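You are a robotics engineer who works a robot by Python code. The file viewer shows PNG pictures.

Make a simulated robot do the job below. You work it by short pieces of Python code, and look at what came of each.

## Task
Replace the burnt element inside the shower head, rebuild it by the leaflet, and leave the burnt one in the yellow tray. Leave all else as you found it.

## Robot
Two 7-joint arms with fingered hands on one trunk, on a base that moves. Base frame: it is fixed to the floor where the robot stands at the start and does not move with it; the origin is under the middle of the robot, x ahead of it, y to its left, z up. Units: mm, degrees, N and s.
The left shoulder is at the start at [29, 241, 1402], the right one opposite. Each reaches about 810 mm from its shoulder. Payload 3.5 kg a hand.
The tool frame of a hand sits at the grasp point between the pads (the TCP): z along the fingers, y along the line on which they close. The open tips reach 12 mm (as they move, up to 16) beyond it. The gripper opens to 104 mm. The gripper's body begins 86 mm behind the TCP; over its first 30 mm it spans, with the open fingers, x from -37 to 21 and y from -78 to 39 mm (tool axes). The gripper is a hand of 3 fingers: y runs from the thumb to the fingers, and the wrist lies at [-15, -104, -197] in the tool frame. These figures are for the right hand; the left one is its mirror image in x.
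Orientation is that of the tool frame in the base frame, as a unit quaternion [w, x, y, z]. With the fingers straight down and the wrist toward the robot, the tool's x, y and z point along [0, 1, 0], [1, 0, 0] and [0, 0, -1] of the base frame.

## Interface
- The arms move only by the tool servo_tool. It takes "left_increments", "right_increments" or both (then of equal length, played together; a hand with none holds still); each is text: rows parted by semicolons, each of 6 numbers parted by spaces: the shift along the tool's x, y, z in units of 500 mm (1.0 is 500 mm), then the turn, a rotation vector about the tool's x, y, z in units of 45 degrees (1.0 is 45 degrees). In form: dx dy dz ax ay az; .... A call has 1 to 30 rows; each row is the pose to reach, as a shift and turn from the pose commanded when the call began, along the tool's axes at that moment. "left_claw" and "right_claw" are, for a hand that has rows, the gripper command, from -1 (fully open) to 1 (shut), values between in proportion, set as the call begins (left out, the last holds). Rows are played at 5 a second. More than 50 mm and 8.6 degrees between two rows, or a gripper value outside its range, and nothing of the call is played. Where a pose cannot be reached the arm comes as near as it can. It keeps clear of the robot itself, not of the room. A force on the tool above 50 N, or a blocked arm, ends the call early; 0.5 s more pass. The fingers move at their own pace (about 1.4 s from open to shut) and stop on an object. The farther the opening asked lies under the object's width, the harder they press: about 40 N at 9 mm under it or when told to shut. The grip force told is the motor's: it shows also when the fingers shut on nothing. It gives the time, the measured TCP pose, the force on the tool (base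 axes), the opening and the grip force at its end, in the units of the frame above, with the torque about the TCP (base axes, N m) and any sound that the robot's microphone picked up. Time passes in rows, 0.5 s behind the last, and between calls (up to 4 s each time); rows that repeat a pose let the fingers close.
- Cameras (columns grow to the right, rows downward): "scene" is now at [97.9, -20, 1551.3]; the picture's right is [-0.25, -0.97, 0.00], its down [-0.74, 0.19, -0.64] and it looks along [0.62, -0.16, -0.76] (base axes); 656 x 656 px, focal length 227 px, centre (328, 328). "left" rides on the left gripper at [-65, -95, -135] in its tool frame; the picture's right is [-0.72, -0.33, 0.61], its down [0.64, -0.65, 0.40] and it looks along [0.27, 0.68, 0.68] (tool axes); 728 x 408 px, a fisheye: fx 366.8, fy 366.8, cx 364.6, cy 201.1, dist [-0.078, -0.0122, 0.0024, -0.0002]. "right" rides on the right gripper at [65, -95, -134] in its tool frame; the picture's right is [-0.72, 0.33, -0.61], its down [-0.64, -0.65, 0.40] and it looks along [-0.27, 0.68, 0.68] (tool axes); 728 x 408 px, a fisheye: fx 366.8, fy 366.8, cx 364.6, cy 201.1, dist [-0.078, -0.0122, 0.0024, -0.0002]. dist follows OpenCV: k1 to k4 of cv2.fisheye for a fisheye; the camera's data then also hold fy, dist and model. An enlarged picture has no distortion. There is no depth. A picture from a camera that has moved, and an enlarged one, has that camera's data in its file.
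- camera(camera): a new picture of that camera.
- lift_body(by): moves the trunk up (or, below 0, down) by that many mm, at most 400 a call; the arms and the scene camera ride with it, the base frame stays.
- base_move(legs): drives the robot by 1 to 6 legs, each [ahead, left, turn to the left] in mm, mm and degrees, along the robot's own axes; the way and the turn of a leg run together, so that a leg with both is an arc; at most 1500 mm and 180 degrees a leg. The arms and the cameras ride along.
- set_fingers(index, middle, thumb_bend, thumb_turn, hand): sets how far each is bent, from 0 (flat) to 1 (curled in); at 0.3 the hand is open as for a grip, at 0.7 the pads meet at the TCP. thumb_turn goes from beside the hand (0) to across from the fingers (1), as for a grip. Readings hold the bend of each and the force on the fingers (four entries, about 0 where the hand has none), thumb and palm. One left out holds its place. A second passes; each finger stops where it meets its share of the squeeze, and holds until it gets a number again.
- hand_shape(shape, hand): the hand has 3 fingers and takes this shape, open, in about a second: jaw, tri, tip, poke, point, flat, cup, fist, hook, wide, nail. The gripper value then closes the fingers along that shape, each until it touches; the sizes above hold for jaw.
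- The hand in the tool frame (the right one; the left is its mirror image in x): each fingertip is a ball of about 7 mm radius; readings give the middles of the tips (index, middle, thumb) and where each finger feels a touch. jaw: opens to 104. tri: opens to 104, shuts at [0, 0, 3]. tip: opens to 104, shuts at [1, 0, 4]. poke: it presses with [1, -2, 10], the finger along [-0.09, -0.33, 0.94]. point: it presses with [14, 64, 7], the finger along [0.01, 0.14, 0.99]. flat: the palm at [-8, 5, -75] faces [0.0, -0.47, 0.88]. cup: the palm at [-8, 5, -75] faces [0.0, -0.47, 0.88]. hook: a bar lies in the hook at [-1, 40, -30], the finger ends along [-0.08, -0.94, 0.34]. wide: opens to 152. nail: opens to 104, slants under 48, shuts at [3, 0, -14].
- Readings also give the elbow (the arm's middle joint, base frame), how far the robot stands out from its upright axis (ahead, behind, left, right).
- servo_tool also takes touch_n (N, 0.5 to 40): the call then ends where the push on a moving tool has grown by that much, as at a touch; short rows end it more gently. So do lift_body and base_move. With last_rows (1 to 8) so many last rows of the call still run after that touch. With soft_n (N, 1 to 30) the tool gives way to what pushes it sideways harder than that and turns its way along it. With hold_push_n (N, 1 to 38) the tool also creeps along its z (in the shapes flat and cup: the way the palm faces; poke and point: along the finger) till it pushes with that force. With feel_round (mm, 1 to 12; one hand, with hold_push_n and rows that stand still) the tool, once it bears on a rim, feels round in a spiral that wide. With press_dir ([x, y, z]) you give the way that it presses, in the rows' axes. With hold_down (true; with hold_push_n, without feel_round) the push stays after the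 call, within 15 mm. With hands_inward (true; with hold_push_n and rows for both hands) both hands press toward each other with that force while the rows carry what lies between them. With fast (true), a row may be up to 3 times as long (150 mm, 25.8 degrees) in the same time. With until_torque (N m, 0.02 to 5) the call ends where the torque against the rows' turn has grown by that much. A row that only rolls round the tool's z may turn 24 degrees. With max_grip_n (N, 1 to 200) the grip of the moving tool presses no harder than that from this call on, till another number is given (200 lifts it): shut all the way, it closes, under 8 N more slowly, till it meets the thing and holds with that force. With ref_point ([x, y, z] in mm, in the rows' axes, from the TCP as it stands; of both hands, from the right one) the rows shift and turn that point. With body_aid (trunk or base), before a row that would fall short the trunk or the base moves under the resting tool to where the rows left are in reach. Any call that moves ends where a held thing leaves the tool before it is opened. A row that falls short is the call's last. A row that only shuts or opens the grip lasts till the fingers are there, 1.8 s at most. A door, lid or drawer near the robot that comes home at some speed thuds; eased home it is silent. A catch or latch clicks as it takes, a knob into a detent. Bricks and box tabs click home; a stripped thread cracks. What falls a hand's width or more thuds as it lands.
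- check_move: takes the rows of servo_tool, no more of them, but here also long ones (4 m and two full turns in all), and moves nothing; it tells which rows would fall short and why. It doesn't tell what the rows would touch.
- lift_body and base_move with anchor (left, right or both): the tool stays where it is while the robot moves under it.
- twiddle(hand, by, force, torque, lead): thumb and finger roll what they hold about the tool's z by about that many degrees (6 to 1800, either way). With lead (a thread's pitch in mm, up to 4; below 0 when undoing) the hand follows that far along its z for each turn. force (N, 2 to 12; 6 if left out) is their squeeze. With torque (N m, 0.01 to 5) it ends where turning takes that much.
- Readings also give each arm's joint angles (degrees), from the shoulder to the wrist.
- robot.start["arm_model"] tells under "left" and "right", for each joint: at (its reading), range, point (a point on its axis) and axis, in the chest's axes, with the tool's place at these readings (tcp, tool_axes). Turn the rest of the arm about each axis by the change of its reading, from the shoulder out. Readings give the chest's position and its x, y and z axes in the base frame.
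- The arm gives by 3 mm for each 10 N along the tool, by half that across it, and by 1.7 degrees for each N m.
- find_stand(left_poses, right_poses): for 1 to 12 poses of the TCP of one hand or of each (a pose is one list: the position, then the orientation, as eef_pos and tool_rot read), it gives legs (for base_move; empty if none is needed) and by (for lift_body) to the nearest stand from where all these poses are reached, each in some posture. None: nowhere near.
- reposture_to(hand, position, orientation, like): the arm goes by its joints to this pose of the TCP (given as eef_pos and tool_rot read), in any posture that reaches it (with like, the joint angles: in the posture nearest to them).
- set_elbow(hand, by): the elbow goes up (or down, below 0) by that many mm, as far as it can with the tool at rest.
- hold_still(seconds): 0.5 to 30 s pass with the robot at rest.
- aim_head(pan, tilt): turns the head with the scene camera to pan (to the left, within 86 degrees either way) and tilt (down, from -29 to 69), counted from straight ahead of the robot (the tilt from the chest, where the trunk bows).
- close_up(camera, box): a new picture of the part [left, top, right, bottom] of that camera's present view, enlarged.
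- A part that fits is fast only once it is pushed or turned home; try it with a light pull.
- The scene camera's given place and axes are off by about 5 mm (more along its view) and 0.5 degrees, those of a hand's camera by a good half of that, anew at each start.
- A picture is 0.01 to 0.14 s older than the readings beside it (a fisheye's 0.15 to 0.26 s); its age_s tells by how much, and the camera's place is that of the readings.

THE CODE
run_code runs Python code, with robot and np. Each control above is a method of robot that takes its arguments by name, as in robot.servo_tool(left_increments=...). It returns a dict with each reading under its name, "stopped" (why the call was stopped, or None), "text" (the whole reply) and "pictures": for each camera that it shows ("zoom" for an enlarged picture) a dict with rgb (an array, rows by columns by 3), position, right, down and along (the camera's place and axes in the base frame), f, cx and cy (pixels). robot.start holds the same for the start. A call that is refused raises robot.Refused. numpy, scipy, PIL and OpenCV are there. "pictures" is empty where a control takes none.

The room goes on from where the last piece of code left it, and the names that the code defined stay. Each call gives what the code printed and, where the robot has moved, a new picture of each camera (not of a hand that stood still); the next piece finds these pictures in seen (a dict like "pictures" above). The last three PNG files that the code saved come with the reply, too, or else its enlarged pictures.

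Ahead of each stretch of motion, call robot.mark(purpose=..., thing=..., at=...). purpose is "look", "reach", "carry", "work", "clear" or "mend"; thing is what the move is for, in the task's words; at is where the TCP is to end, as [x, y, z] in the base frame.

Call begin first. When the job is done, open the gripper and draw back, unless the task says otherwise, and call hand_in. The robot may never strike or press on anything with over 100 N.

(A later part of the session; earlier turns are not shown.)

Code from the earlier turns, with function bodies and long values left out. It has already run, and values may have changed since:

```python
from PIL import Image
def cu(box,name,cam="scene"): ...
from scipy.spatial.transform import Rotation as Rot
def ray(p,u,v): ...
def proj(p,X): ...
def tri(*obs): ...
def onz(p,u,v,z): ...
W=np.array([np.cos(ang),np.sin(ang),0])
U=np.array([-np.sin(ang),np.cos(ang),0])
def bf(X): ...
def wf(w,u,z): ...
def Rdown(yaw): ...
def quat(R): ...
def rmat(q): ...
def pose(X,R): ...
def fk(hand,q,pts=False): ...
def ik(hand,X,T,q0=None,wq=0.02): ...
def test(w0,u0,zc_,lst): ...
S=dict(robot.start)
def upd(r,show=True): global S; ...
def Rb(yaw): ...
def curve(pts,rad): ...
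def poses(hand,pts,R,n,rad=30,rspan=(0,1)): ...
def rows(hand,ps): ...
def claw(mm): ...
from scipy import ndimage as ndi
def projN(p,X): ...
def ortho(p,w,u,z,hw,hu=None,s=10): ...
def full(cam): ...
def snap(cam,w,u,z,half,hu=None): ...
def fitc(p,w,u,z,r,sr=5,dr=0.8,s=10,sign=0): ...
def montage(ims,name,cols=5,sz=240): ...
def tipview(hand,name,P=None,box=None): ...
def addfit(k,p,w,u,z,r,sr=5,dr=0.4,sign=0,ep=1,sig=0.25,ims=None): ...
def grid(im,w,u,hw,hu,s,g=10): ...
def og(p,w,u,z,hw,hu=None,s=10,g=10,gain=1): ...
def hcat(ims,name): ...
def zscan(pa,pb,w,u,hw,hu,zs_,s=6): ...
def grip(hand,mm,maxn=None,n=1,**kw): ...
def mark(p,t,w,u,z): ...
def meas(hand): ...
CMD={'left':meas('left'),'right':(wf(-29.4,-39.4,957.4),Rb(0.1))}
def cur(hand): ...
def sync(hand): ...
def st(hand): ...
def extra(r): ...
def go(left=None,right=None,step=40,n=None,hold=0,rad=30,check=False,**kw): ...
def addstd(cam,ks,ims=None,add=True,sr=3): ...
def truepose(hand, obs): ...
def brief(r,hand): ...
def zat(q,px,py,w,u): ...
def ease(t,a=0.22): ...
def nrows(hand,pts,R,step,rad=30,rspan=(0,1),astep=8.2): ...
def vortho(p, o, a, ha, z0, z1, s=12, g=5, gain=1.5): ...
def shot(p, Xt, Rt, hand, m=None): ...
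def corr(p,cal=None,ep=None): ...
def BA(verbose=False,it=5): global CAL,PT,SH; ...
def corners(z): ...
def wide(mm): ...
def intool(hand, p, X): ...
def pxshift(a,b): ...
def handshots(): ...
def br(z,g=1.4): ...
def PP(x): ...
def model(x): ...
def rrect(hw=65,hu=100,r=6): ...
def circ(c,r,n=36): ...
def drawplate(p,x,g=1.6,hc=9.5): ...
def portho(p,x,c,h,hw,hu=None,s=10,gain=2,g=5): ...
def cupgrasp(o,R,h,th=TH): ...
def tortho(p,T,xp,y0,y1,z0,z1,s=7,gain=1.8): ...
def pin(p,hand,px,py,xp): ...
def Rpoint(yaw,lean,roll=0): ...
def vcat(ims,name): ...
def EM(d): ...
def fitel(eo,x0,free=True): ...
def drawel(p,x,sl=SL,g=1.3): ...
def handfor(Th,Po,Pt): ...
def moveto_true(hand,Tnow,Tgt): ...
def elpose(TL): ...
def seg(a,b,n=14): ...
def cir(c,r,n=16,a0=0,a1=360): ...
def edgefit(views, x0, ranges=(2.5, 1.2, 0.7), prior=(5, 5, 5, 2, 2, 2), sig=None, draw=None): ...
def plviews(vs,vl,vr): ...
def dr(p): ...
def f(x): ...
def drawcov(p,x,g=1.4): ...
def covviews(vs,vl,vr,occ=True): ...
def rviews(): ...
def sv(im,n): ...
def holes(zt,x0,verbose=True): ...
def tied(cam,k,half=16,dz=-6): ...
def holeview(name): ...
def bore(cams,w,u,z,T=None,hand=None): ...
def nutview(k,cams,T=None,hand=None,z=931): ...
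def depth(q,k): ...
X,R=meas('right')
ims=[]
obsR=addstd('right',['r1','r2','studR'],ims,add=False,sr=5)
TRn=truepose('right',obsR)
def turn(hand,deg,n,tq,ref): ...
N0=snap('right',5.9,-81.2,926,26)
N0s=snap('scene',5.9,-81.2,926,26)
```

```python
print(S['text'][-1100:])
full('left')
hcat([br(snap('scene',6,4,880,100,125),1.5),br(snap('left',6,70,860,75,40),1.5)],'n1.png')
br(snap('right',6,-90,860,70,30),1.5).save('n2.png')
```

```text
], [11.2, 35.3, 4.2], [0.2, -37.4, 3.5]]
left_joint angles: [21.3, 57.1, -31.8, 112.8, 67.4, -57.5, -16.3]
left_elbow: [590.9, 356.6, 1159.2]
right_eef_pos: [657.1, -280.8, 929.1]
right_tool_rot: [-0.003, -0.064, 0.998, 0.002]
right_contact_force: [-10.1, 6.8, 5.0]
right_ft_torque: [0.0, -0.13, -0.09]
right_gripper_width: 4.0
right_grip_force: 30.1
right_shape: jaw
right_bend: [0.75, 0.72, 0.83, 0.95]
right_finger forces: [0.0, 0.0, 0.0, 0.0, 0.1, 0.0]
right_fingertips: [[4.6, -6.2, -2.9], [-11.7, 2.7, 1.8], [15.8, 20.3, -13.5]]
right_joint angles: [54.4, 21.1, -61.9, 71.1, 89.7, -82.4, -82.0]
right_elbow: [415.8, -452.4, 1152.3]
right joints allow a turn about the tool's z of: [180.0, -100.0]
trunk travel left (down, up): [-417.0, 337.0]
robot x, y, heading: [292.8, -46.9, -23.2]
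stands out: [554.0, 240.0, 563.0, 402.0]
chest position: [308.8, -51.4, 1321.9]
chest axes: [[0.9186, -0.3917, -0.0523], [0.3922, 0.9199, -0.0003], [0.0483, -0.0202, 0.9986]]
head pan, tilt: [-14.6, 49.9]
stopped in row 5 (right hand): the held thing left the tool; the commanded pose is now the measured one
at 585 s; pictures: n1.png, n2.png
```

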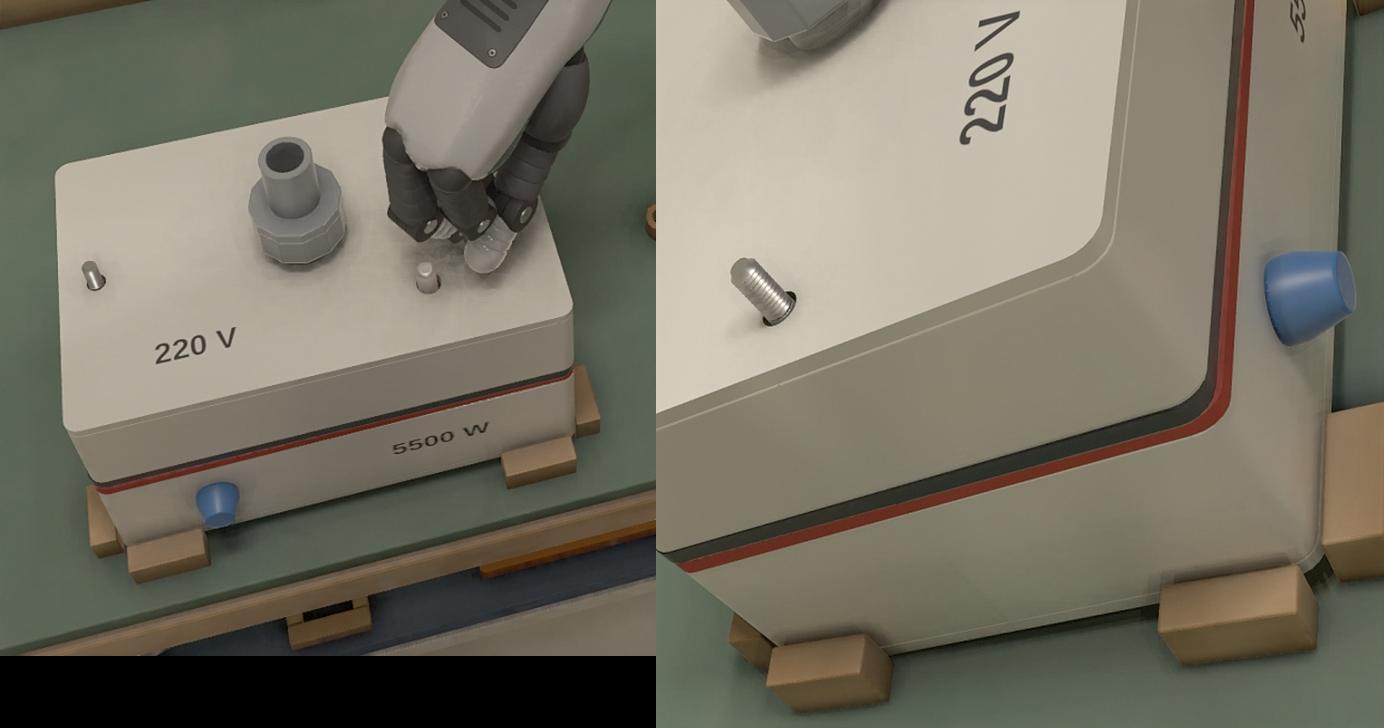

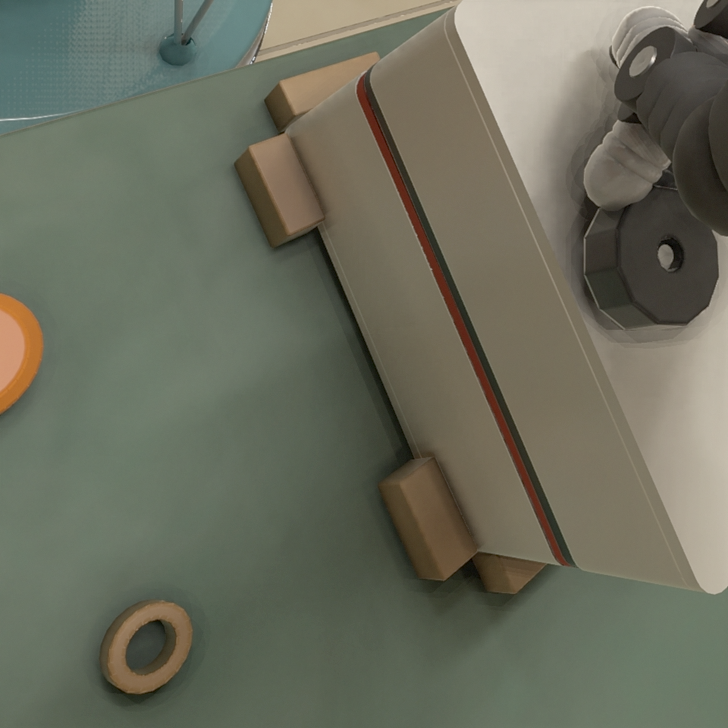

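```python
sync('right')
mark('mend','shower head',-3.6,-76.2,929)
for a,b_ in ((0.74,0.71),(0.715,0.69),(0.69,0.67)):
    r=upd(robot.set_fingers(index=a,middle=b_,hand='right')); extra(r); st('right'); print('  ',S['right_bend'],S['right_fingertips'])
    if np.linalg.norm(S['right_contact_force'])<2: break
full('scene'); full('left'); full('right')
hcat([br(snap('scene',6,4,880,100,125),1.5),br(snap('left',6,70,860,75,40),1.5)],'n1.png')
br(snap('right',6,-90,880,70,30),1.5).save('n2.png')
```

```text
> right_touch: [-, [-10.6, 5.9, 3.9], -]
right t=586.2 bf [ -2.67 -78.48 929.1 ] cmd [ -3.64 -76.17 929.1 ] yaw 120.4 zdir(w,u) -0.5 -0.0 F(w,u,z) [-7.88 -0.6  -0.1 ] T [-0.01, -0.04, 0.06] open 11.3 grip 1.1 ff [0.0, 3.5, 0.0, 0.1, 0.0, 0.1]
   [0.73, 0.7, 0.86, 0.96] [[5.3, -0.1, -0.7], [-11.6, 8.2, 2.8], [16.1, 20.0, -13.1]]
  > right_touch: [-, [-7.4, 5.3, 10.2], -]
right t=587.6 bf [ -2.43 -74.91 928.5 ] cmd [ -3.64 -76.17 929.1 ] yaw 120.2 zdir(w,u) -0.4 0.1 F(w,u,z) [-5.33  6.22 -2.  ] T [0.04, -0.04, -0.04] open 9.2 grip 0.1 ff [0.0, 0.3, 0.0, 0.0, 0.1, 0.1]
   [0.71, 0.69, 0.88, 0.96] [[5.0, 3.7, 1.6], [-10.3, 8.5, 2.3], [15.4, 20.3, -12.0]]
  > right_touch: [-, [-8.8, 5.5, 3.7], -]
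right t=589.0 bf [ -0.25 -77.79 926.9 ] cmd [ -3.64 -76.17 929.1 ] yaw 120.2 zdir(w,u) -0.4 -0.1 F(w,u,z) [-2.43  1.91 -0.1 ] T [0.01, -0.01, 0.02] open 8.4 grip 0.2 ff [0.0, 1.0, 0.1, 0.1, 0.1, 0.1]
   [0.7, 0.67, 0.89, 0.97] [[5.0, 5.7, 3.5], [-11.6, 11.2, 4.1], [15.2, 20.9, -12.3]]
at 589 s; pictures: scene, right, n1.png, n2.png
```

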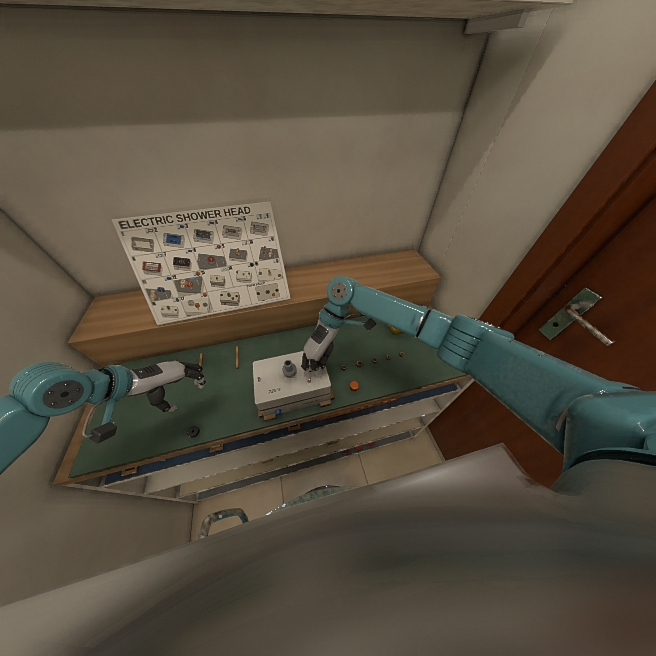

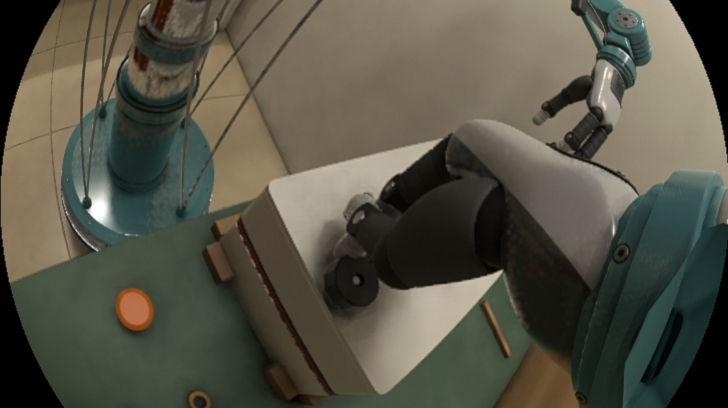

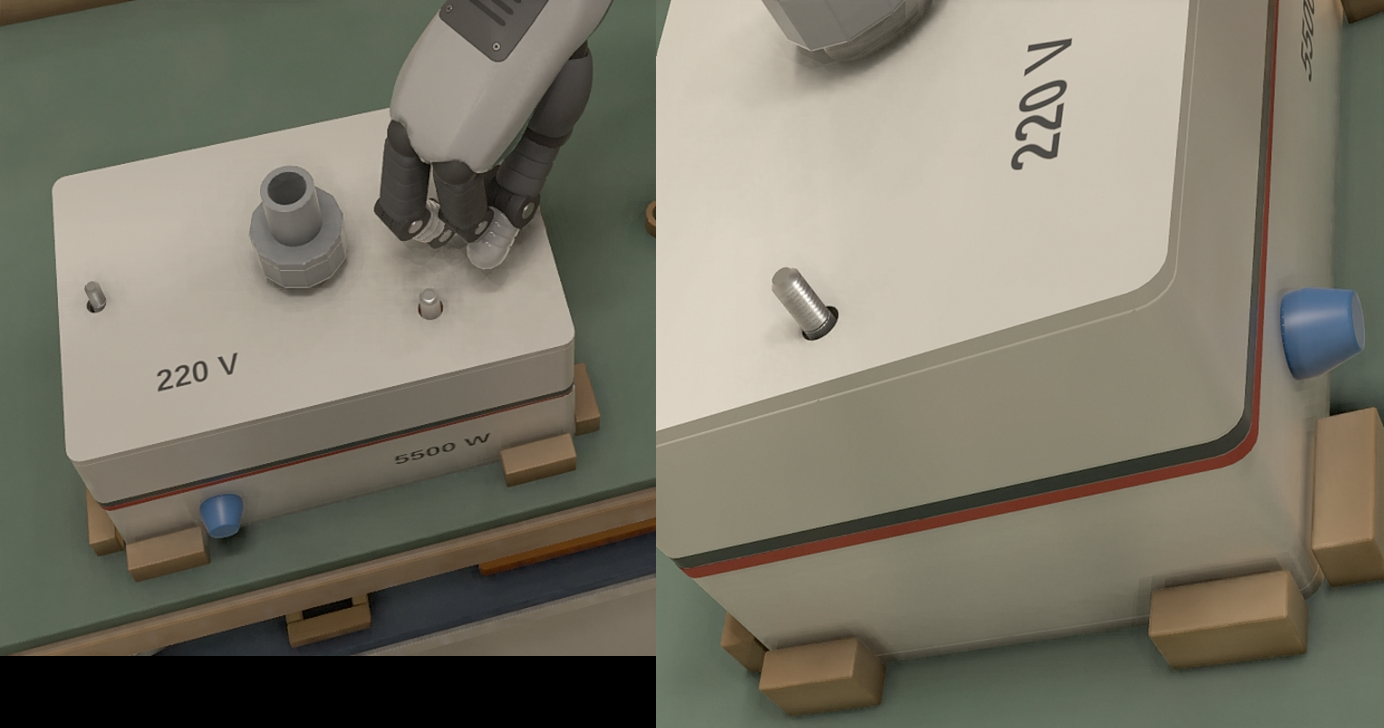

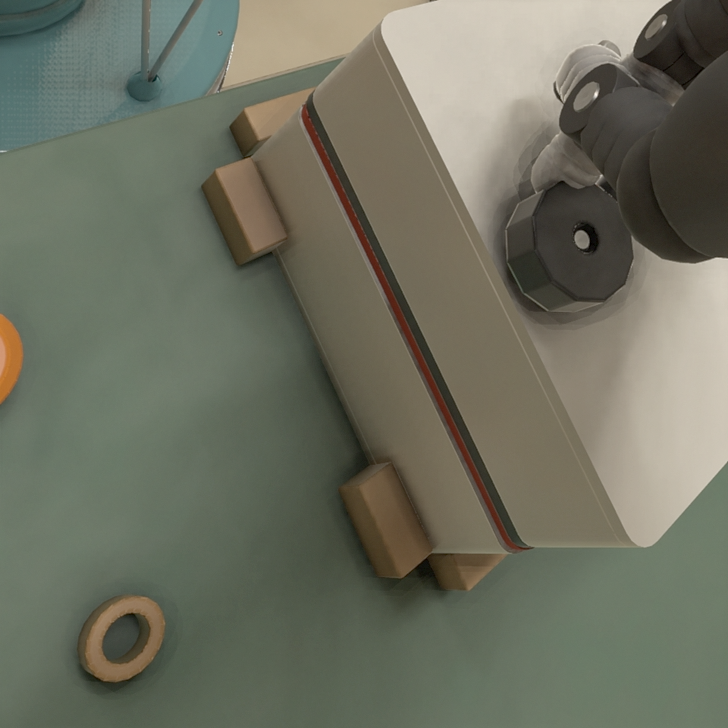

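```python
r=upd(robot.set_fingers(index=0.67,middle=0.64,hand='right')); extra(r); st('right'); print('  ',S['right_bend'],S['right_fingertips'])
X,R=meas('right'); CMD['right']=(X,CMD['right'][1])
mark('clear','right black nut',-10,-130,965)
r=go(right=dict(pts=[X+[0,0,26]],R=CMD['right'][1]),n=3,touch_n=6)
full('scene'); full('right'); full('left')
def phase(q,w,u,z):
    # turn of the twelve-sided rim, from its top outline
    X,rr,I=fitc(q,w,u,z,3.4,3,0.2,sign=1); s=12; hw=18; im=ortho(q,X[0],X[1],z,hw,s=s).astype(float).mean(-1); g=ndi.gaussian_filter(np.sqrt(im),1.0); gy,gx=np.gradient(g); c0=hw*s-.5; best=[]
    for ph in np.arange(0,30,0.5):
        sc=0
        for ap in np.arange(12.6,13.9,0.1):
            v=0
            for k in range(12):
                a=np.radians(ph+30*k); n=np.array([np.cos(a),np.sin(a)]); t=np.array([-n[1],n[0]]); P=ap*n+np.linspace(-3,3,13)[:,None]*t
                x=c0-P[:,1]*s; y=c0-P[:,0]*s
                v+=min(abs(np.mean(ndi.map_coordinates(gx,[y,x],order=1)*-n[1]+ndi.map_coordinates(gy,[y,x],order=1)*-n[0])),0.3)
            sc=max(sc,v)
        best.append(sc)
    return X,np.argmax(best)*0.5,Image.fromarray(ortho(q,X[0],X[1],z,hw,s=s))
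ims=[]
for nm,p in (('before right',N0),('before scene',N0s),('now right',snap('right',5.9,-81.2,926,26)),('now scene',snap('scene',5.9,-81.2,926,26))):
    X,ph,I=phase(corr(p),5.9,-81.2,930); print(nm,X,'flat normal at yaw',ph); ims.append(br(dict(rgb=np.array(I)),1.8))
hcat(ims,'n1.png')
```

```text
right t=589.9 bf [ -0.11 -78.38 927.5 ] cmd [ -3.64 -76.17 929.1 ] yaw 120.0 zdir(w,u) -0.4 -0.1 F(w,u,z) [-2.1   1.39 -1.3 ] T [0.02, -0.02, 0.0] open 8.9 grip 0.1 ff [0.0, 0.0, 0.0, 0.0, 0.0, 0.0]
   [0.71, 0.63, 0.89, 0.97] [[5.3, 6.7, 3.2], [-11.0, 15.5, 4.3], [15.3, 22.2, -14.0]]
right t=591.3 bf [ -0.03 -78.56 952.2 ] cmd [ -0.11 -78.38 953.5 ] yaw 120.0 zdir(w,u) -0.2 -0.2 F(w,u,z) [ 0.52 -0.21  0.2 ] T [0.03, -0.02, 0.01] open 9.0 grip 0.2 ff [0.0, 0.0, 0.1, 0.0, 0.0, 0.0]
before right [  5.9 -82.5 930. ] flat normal at yaw 29.0
before scene [  5.6 -81.3 930. ] flat normal at yaw 25.0
now right [  4.44 -79.09 930.  ] flat normal at yaw 2.0
now scene [  8.27 -80.65 930.  ] flat normal at yaw 29.0
at 591 s; pictures: scene, right, n1.png
```

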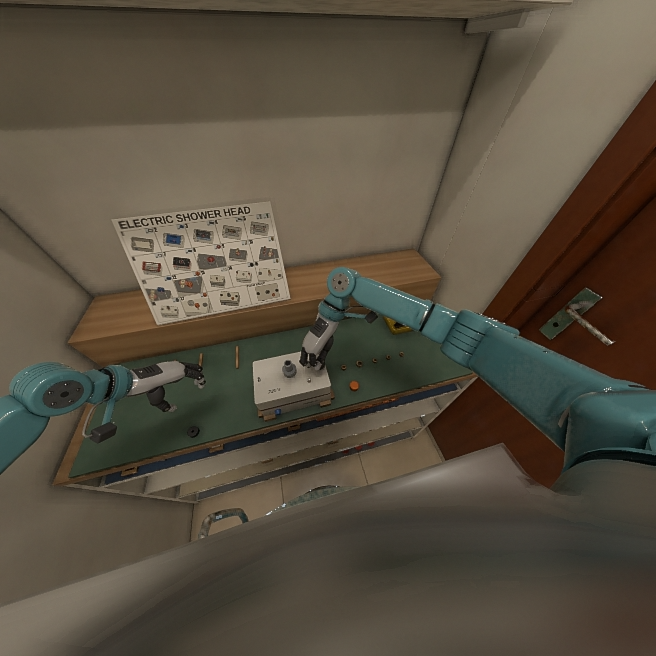

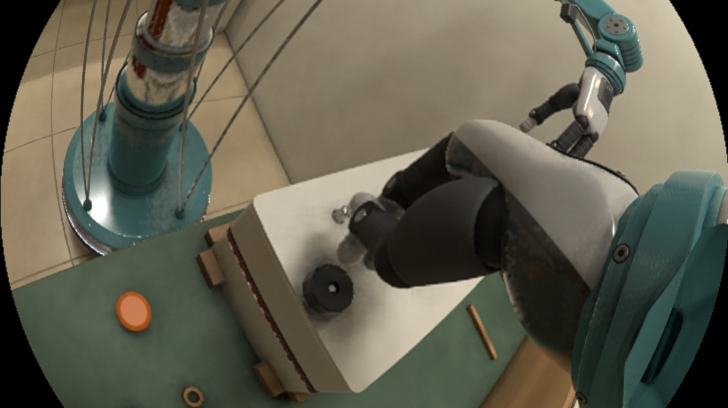

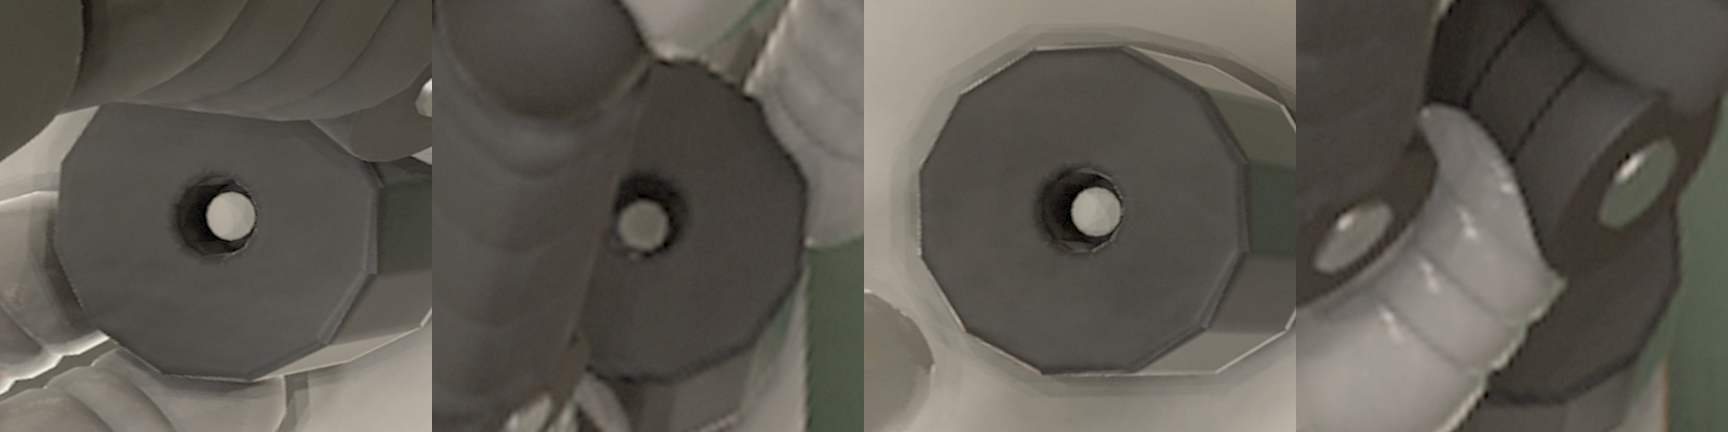

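```python
mark('mend','right black nut',4.4,-81.3,926.5)
r=go(right=dict(pts=[wf(4.6,-81.5,951),wf(4.6,-81.5,944)],R=Rb(130),mm=44),n=6,rad=2,max_grip_n=14)
full('scene'); full('right'); ims=[]
for cam,(k,w,u,z,r_,sg) in (('scene',('shaft',-29.8,-41.3,926,2.9,0)),('scene',('inl',6.2,5,969,7.5,1)),('scene',('sL',6.75,89.6,927.7,1.97,0))):
    q=corr(snap(cam,w,u,z,20)); X,rr,I=fitc(q,w,u,z,r_,4,0.2,sign=sg); print(cam,k,X,rr); ims.append((k,I))
obsR=addstd('right',['r1','r2','studR'],ims,add=False,sr=4); TRn=truepose('right',obsR); montage(ims,'m4.png',cols=6)
print('nut in tool',TRn[1].T@(wf(5.9,-81.2,930)-TRn[0]), S['right_fingertips'])
q=corr(snap('right',5.7,-80.7,928.3,14)); print(depth(q,'studR')[:4])
```

```text
right t=592.8 bf [  6.71 -82.45 943.3 ] cmd [  4.6 -81.5 944. ] yaw 129.7 zdir(w,u) 0.2 -0.0 F(w,u,z) [ 0.07  0.35 -0.4 ] T [0.01, -0.01, 0.01] open 42.0 grip 0.1 ff [0.1, 0.0, 0.1, 0.1, 0.1, 0.0]
scene shaft [-31.   -40.95 926.  ] 2.4823222504555083
scene inl [  5.82   4.95 969.  ] 7.531229250029486
scene sL [  7.37  89.21 927.7 ] 2.0192541400011685
  right r1 [ 0.47 -1.39  0.  ] 4.79
  right r2 [ 0.74 -1.04  0.  ] 6.72
  right studR [ 0.35 -2.83  0.  ] 1.96
  true [  6.46 -81.15 945.08] cmd [  4.6 -81.5 944. ] read [  6.71 -82.45 943.3 ] drot [ 0.01  0.07 -0.16] cost 3.3
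nut in tool [ 0.47  0.34 15.08] [[5.7, 28.8, 3.7], [-11.4, 28.9, 3.6], [0.4, -30.3, 3.6]]
(np.float64(1.718088083842322), array([-0.08,  1.33]), array([-0.08,  0.77]), np.float64(3.32277797441403))
at 593 s; pictures: scene, right, m4.png
```

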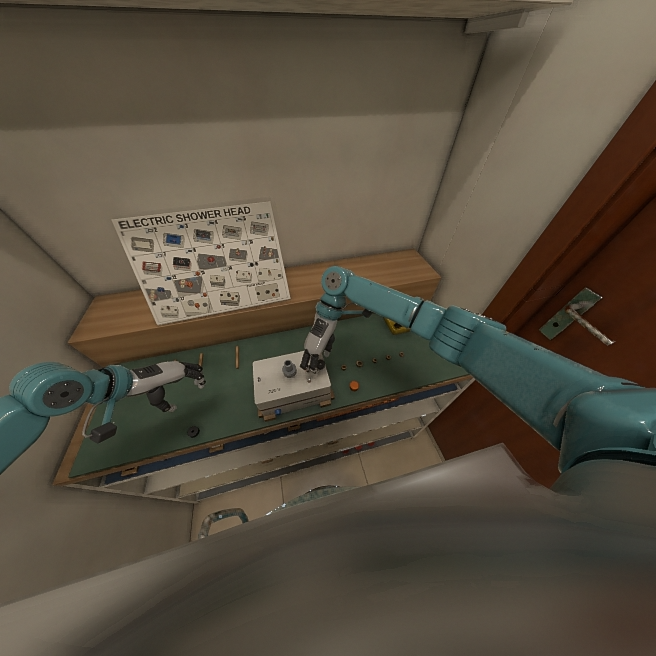

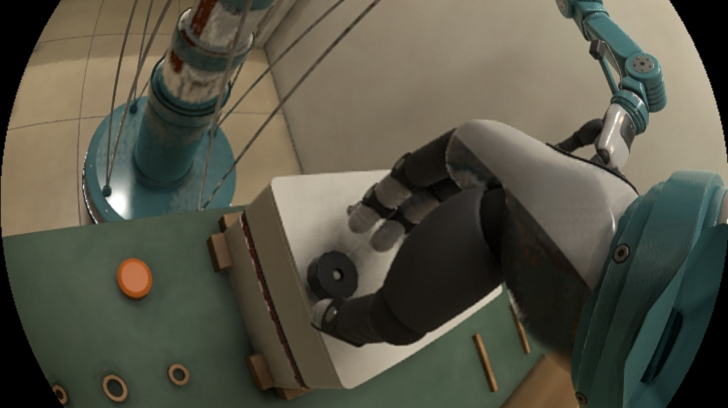

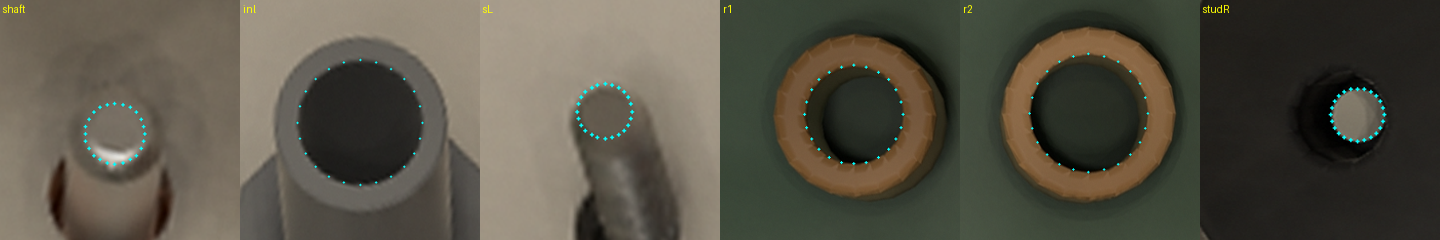

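```python
r=go(right=dict(pts=[wf(2.6,-81.6,939),wf(2.6,-81.6,925.6)],R=Rb(130)),n=5,rad=1,touch_n=2.5)
r=grip('right',0,14,n=2)
full('right'); X,ph0,I0=phase(corr(snap('right',5.9,-81.2,926,26)),5.9,-81.2,930); print('phase',ph0)
mark('work','right black nut',4.4,-81.3,926.8)
r=turn('right',6,3,0.25,[-1,-1,0])
full('right'); X,ph1,I1=phase(corr(snap('right',5.9,-81.2,926,26)),5.9,-81.2,930); print('phase',ph1)
hcat([br(dict(rgb=np.array(I)),1.8) for I in (I0,I1)]+[br(snap('right',5.9,-81.2,926,26),1.7).resize((432,432))],'n1.png')
```

```text
STOPPED: stopped in row 5 (right hand): the force on the tool changed by as much as was asked; the commanded pose now lies on the row's line, as far along as the tool got
  > right_touch: [[10.1, 30.9, 11.9], [-6.9, 28.2, 11.8], -]
  > stopped in row 5 (right hand): the force on the tool changed by as much as was asked; the commanded pose now lies on the row's line, as far along as the tool got
right t=594.6 bf [  3.23 -81.42 926.7 ] cmd [  2.6 -81.6 926.7] yaw 129.6 zdir(w,u) 0.2 -0.0 F(w,u,z) [-0.14  0.59  1.2 ] T [0.04, 0.04, -0.04] open 41.7 grip 0.1 ff [0.6, 0.6, 0.0, 0.0, 0.1, 0.0]
  > right_touch: [[6.3, 8.5, 3.6], [-9.9, 9.5, 3.6], [1.6, -13.8, 2.1]]
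right t=596.5 bf [  3.35 -83.76 926.8 ] cmd [  2.6 -81.6 926.7] yaw 129.6 zdir(w,u) 0.1 -0.1 F(w,u,z) [-1.87 -2.52  0.4 ] T [0.04, 0.03, 0.0] open 12.0 grip 13.8 ff [8.0, 5.1, 0.0, 0.0, 9.7, 0.0]
  tips [[6.2, 10.4, 3.7], [-10.5, 11.7, 4.0], [1.5, -15.9, 3.3]]
phase 10.5
turned [-0.05  0.35  5.54]
right t=597.7 bf [ -1.1  -83.24 928.9 ] cmd [  2.62 -81.45 926.7 ] yaw 124.1 zdir(w,u) -0.2 -0.3 F(w,u,z) [-12.47  -5.68  10.5 ] T [0.01, 0.23, 0.09] open 9.7 grip 13.8 ff [0.1, 0.0, 0.0, 0.1, 0.0, 0.0]
[[4.4, 4.1, 2.5], [-10.4, 10.7, 4.6], [7.9, -0.5, -1.8]]
phase 27.5
at 598 s; pictures: scene, right, n1.png
```

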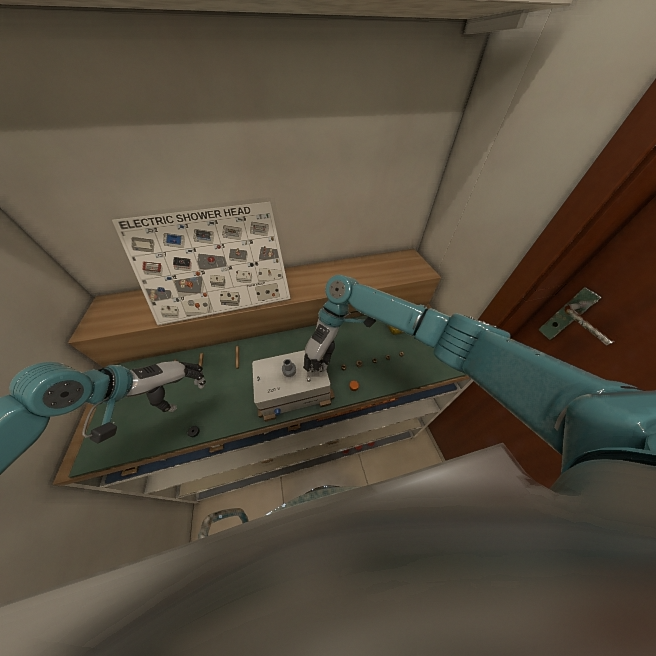

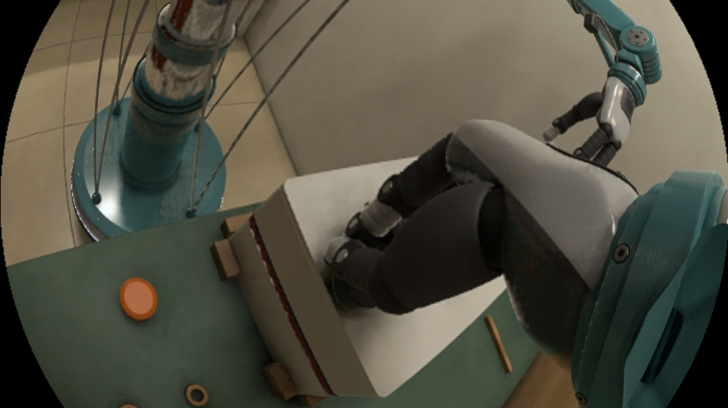

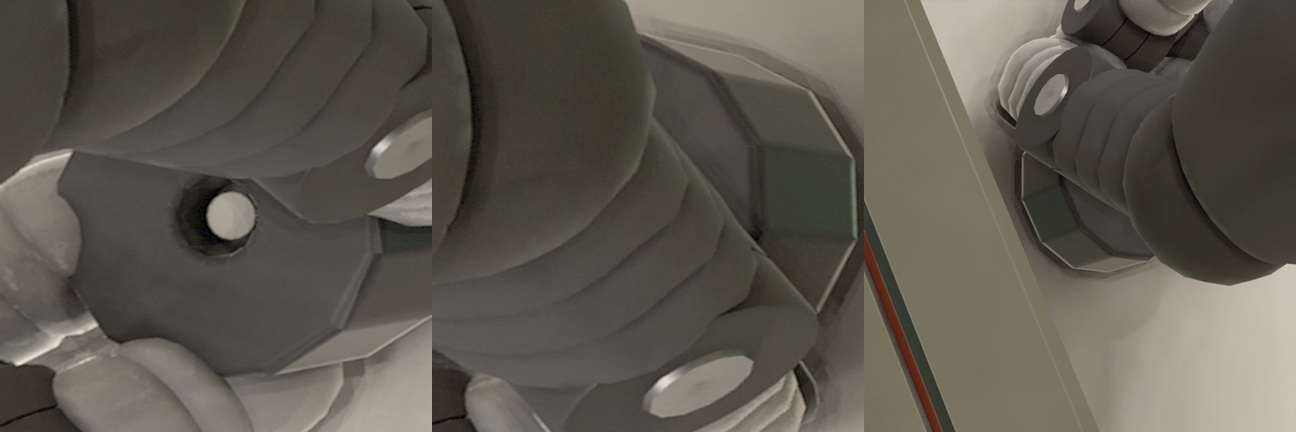

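```python
print(S['text'][-1100:-400])
full('left'); full('scene')
hcat([br(snap('scene',6,4,880,100,125),1.5),br(snap('left',6,70,860,75,40),1.5)],'n1.png')
hcat([br(snap('right',6,-90,880,70,30),1.5),br(snap('scene',5.9,-81.2,926,30),1.7)],'n2.png')
```

```text
[0.49, 0.49, 0.47, 1.0]
left_finger forces: [0.0, 0.0, 0.0, 0.1, 0.0, 0.0]
left_fingertips: [[-6.4, 35.5, 4.2], [11.2, 35.3, 4.2], [0.2, -37.4, 3.5]]
left_joint angles: [21.3, 57.1, -31.8, 112.8, 67.4, -57.5, -16.3]
left_elbow: [591.6, 357.0, 1163.1]
right_eef_pos: [656.7, -288.3, 928.9]
right_tool_rot: [-0.003, -0.098, 0.995, -0.001]
right_contact_force: [-13.7, -0.4, 10.5]
right_ft_torque: [0.01, 0.23, 0.09]
right_gripper_width: 9.7
right_grip_force: 13.8
right_shape: jaw
right_bend: [0.71, 0.67, 0.64, 0.98]
right_finger forces: [0.1, 0.0, 0.0, 0.1, 0.0, 0.0]
right_fingertips: [[4.4, 4.1, 2.5], [-10.4, 10.7, 4.6], [7.9, -0.5, -1.8]]
right_joint angles: [55.1, 19.9, -61.6, 68.3, 89.6, -85.2
at 598 s; pictures: n1.png, n2.png
```

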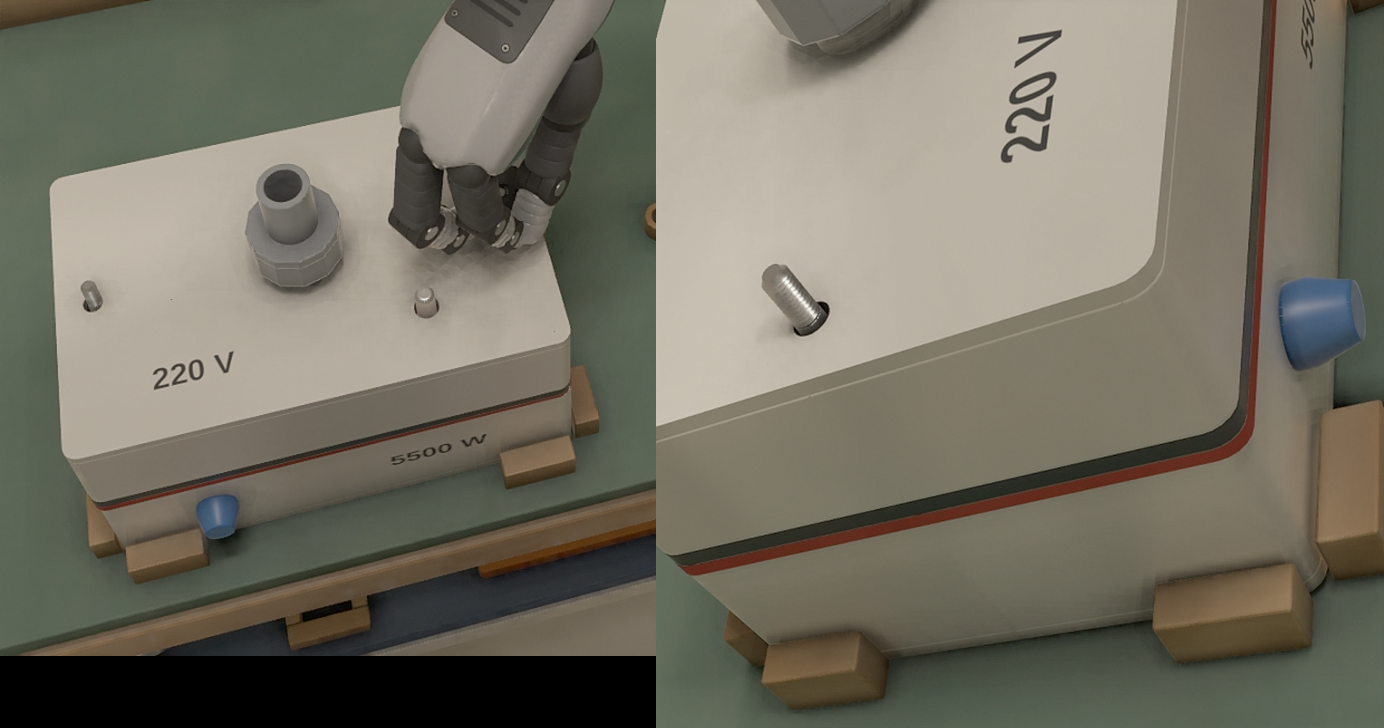

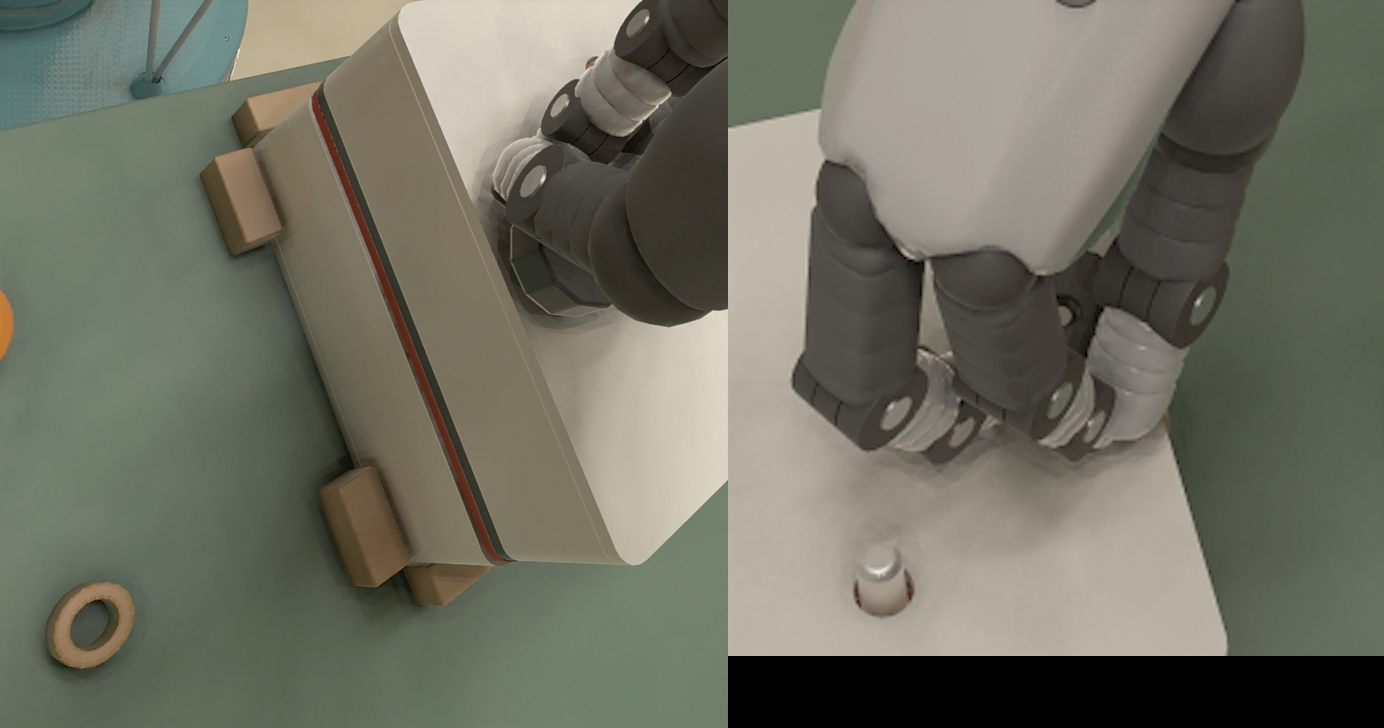

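```python
mark('mend','right black nut',-2,-84,950)
r=upd(robot.set_fingers(index=0.66,middle=0.62,hand='right')); extra(r); st('right'); print('  ',S['right_bend'],S['right_fingertips'])
X,R=CMD['right']
r=go(right=dict(pts=[X+W*-5+U*-2+[0,0,7],X+W*-5+U*-2+[0,0,28]],R=R),n=5,rad=2); print('  ',S['right_bend'],S['right_fingertips'])
full('scene'); full('right'); full('left'); ims=[]
for cam,(k,w,u,z,r_,sg) in (('scene',('shaft',-29.8,-41.3,926,2.9,0)),('scene',('inl',6.2,5,969,7.5,1)),('scene',('sL',6.75,89.6,927.7,1.97,0))):
    q=corr(snap(cam,w,u,z,20)); X,rr,I=fitc(q,w,u,z,r_,4,0.2,sign=sg); print(cam,k,X,rr); ims.append((k,I))
q=corr(snap('right',5.9,-81.2,926,26)); X,ph2,I2=phase(q,5.9,-81.2,930); print('phase',ph2,X)
PT['studR']=np.array([X[0],X[1]-1,928.27]); print(depth(corr(snap('right',X[0],X[1],928.3,14)),'studR')[:4])
hcat([br(dict(rgb=np.array(I2)),1.8),br(snap('right',5.9,-81.2,926,30),1.7)],'n1.png')
```

```text
> right_touch: [-, [-9.9, 11.8, 4.4], [5.6, 3.8, 0.5]]
right t=599.8 bf [  0.25 -84.63 926.3 ] cmd [  2.62 -81.45 926.7 ] yaw 123.8 zdir(w,u) -0.2 -0.3 F(w,u,z) [-8.12 -4.94  4.6 ] T [0.02, 0.03, 0.03] open 0.1 grip 5.2 ff [0.1, 0.5, 0.0, 0.1, 10.8, 0.1]
   [0.64, 0.61, 0.77, 0.99] [[6.3, 13.7, 3.8], [-11.1, 17.9, 3.5], [9.1, 5.4, -4.1]]
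STOPPED: stopped in row 5 (right hand): the held thing left the tool; the commanded pose is now the measured one
  > stopped in row 5 (right hand): the held thing left the tool; the commanded pose is now the measured one
right t=601.1 bf [ -0.97 -85.36 943.3 ] cmd [ -0.97 -85.36 943.3 ] yaw 123.8 zdir(w,u) -0.1 -0.2 F(w,u,z) [ 0.35 -0.83  0.2 ] T [0.02, -0.01, 0.01] open 0.1 grip 0.0 ff [0.0, 0.0, 0.0, 0.0, 0.0, 0.0]
   [0.65, 0.62, 0.76, 1.0] [[6.6, 12.8, 2.9], [-11.1, 17.1, 3.7], [3.3, 4.4, -2.4]]
scene shaft [-30.46 -39.98 926.  ] 2.837514620025658
scene inl [  5.91   5.84 969.  ] 7.5179144762669186
scene sL [  7.44  90.25 927.7 ] 1.9734837543658288
phase 27.5 [  8.88 -82.34 930.  ]
(np.float64(1.6731439387423876), array([0.47, 1.31]), array([0.04, 0.79]), np.float64(3.594857862984187))
at 601 s; pictures: scene, right, n1.png
```

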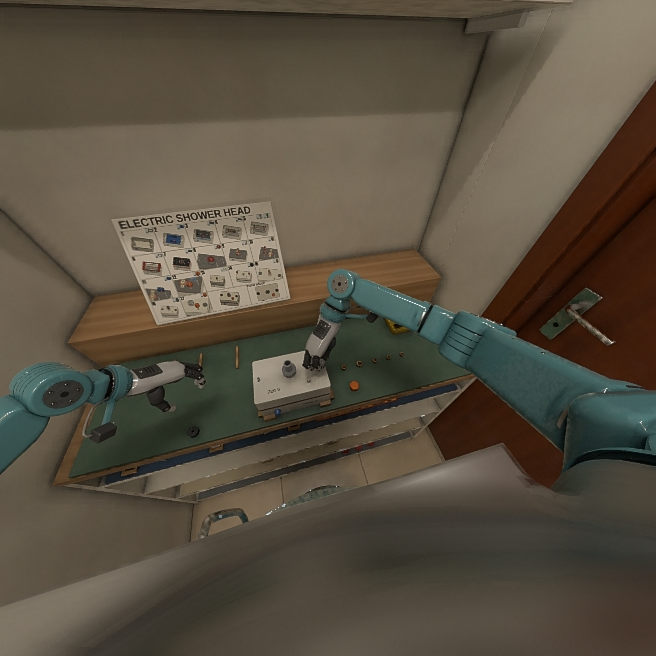

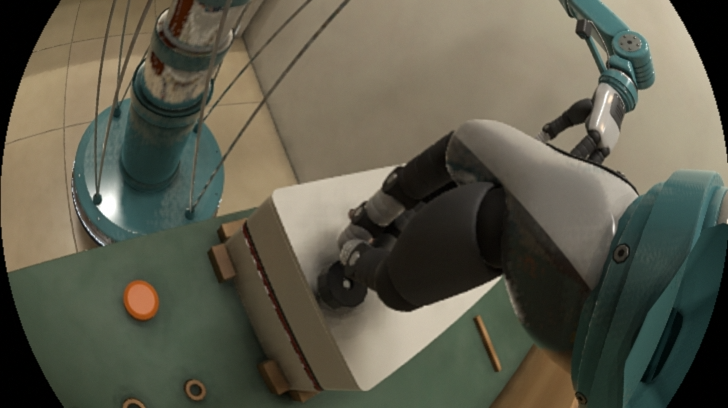

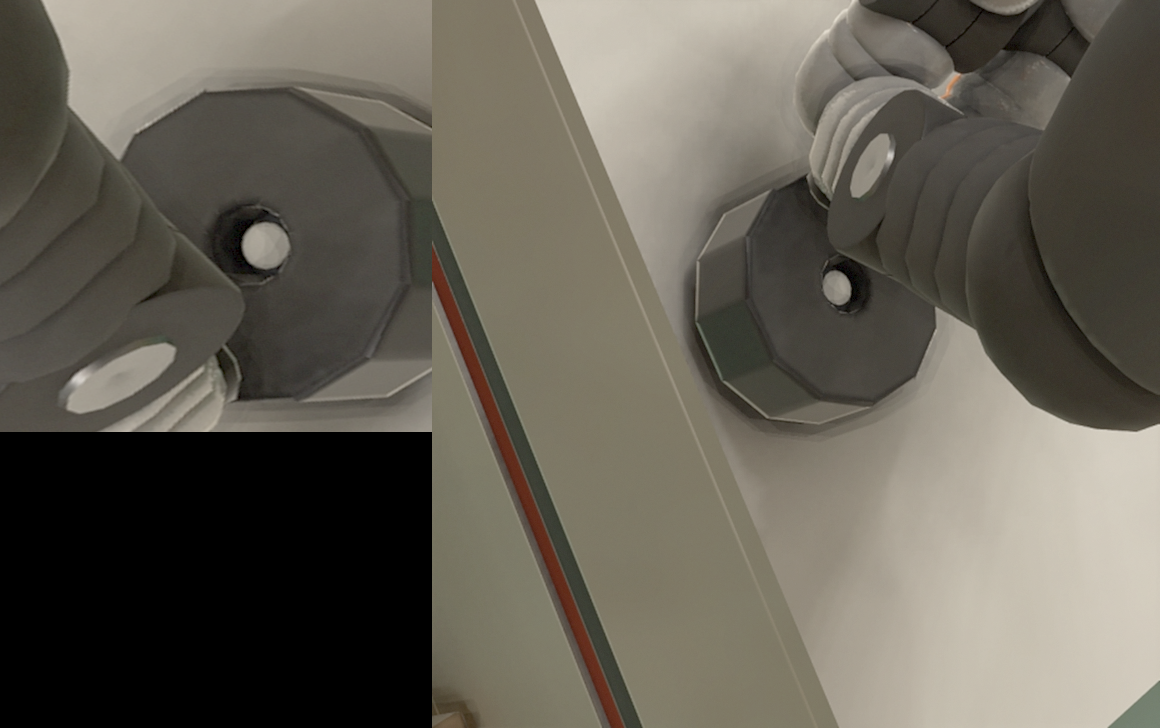

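```python
ims=[]
for cam in ('scene','left'):
    q=corr(snap(cam,-51,290.8,824,26)); X,ph,I=phase(q,-51,290.8,827.5); print(cam,X,ph); ims.append(br(dict(rgb=np.array(I)),1.8))
for cam in ('scene','right'):
    q=corr(snap(cam,-35.5,-176,824,26)); im=og(q,-35.5,-176,828,22,22,10,5,1.3); ims.append(Image.fromarray(im) if isinstance(im,np.ndarray) else im)
hcat(ims,'n1.png'); st('left')
```

```text
scene [-50.37 291.17 827.5 ] 24.0
left [-51.03 290.95 827.5 ] 22.5
left t=601.1 bf [-18.64 248.74 965.7 ] cmd [-20. 250. 965.] yaw -50.2 zdir(w,u) 0.0 -0.3 F(w,u,z) [ 0.33  0.25 -0.2 ] T [-0.02, 0.02, -0.02] open 56.7 grip 0.1 ff [0.0, 0.0, 0.0, 0.0, 0.0, 0.1]
at 601 s; pictures: n1.png
```

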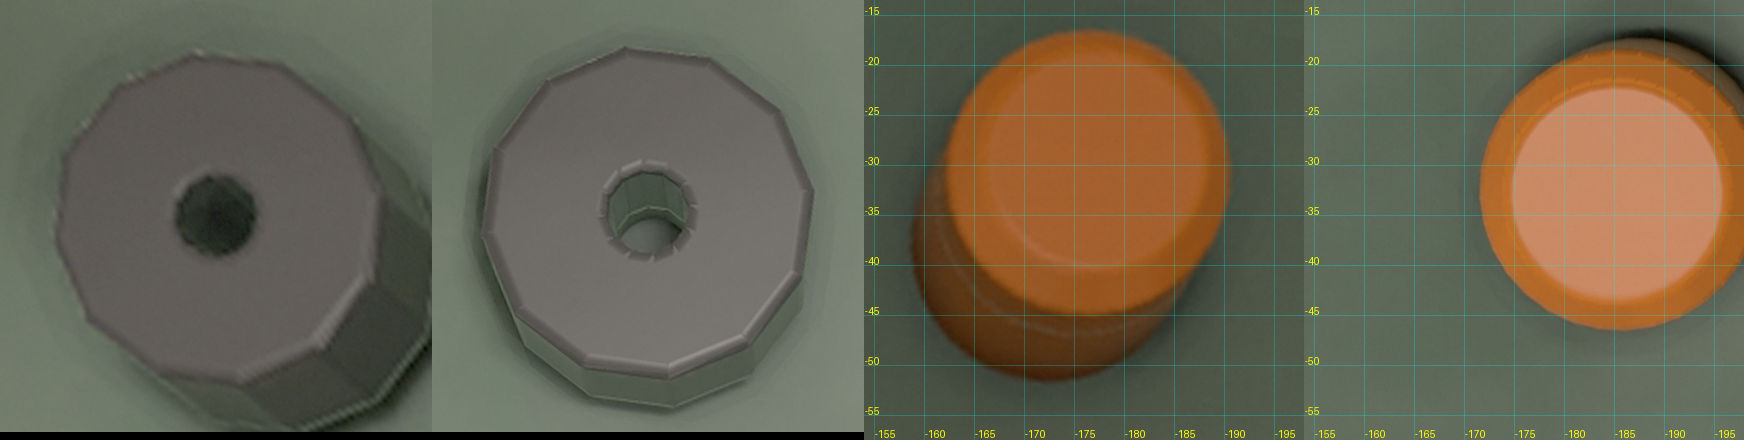

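```python
r_=robot.camera(camera='right'); p=r_['pictures']['right']; print({k:v for k,v in p.items() if k!='rgb'}); print(r_.get('text'))
print(S['right_eef_pos'],S['right_tool_rot'])
ims=[]
obsR=addstd('right',['r1','r2'],ims,add=False,sr=11); obsS=addstd('scene',['r1','r2'],ims,add=False,sr=4)
montage(ims,'m4.png',cols=4)
q=corr(snap('right',-33,-180,830,30)); sv(og(q,-33,-180,832,25,25,10,5,1.3),'n1.png')
```

```text
{'position': array([ 611.4, -396.5, 1077. ]), 'right': array([0.64, 0.46, 0.61]), 'down': array([ 0.75, -0.52, -0.4 ]), 'along': array([ 0.13,  0.72, -0.68]), 'f': 366.8, 'cx': 364.6, 'cy': 201.1, 'fy': 366.8, 'dist': array([-0.08, -0.01,  0.  , -0.  ]), 'model': 'fisheye', 'age_s': 0.208}
taken
[656.0, -290.3, 943.3] [-0.002, -0.096, 0.995, -0.001]
  right r1 [-0.34 -2.05  0.  ] 4.73
  right r2 [-0.37 -1.1   0.  ] 6.65
  scene r1 [0.16 0.16 0.  ] 4.8
  scene r2 [0.16 0.14 0.  ] 6.8
at 601 s; pictures: m4.png, n1.png
```

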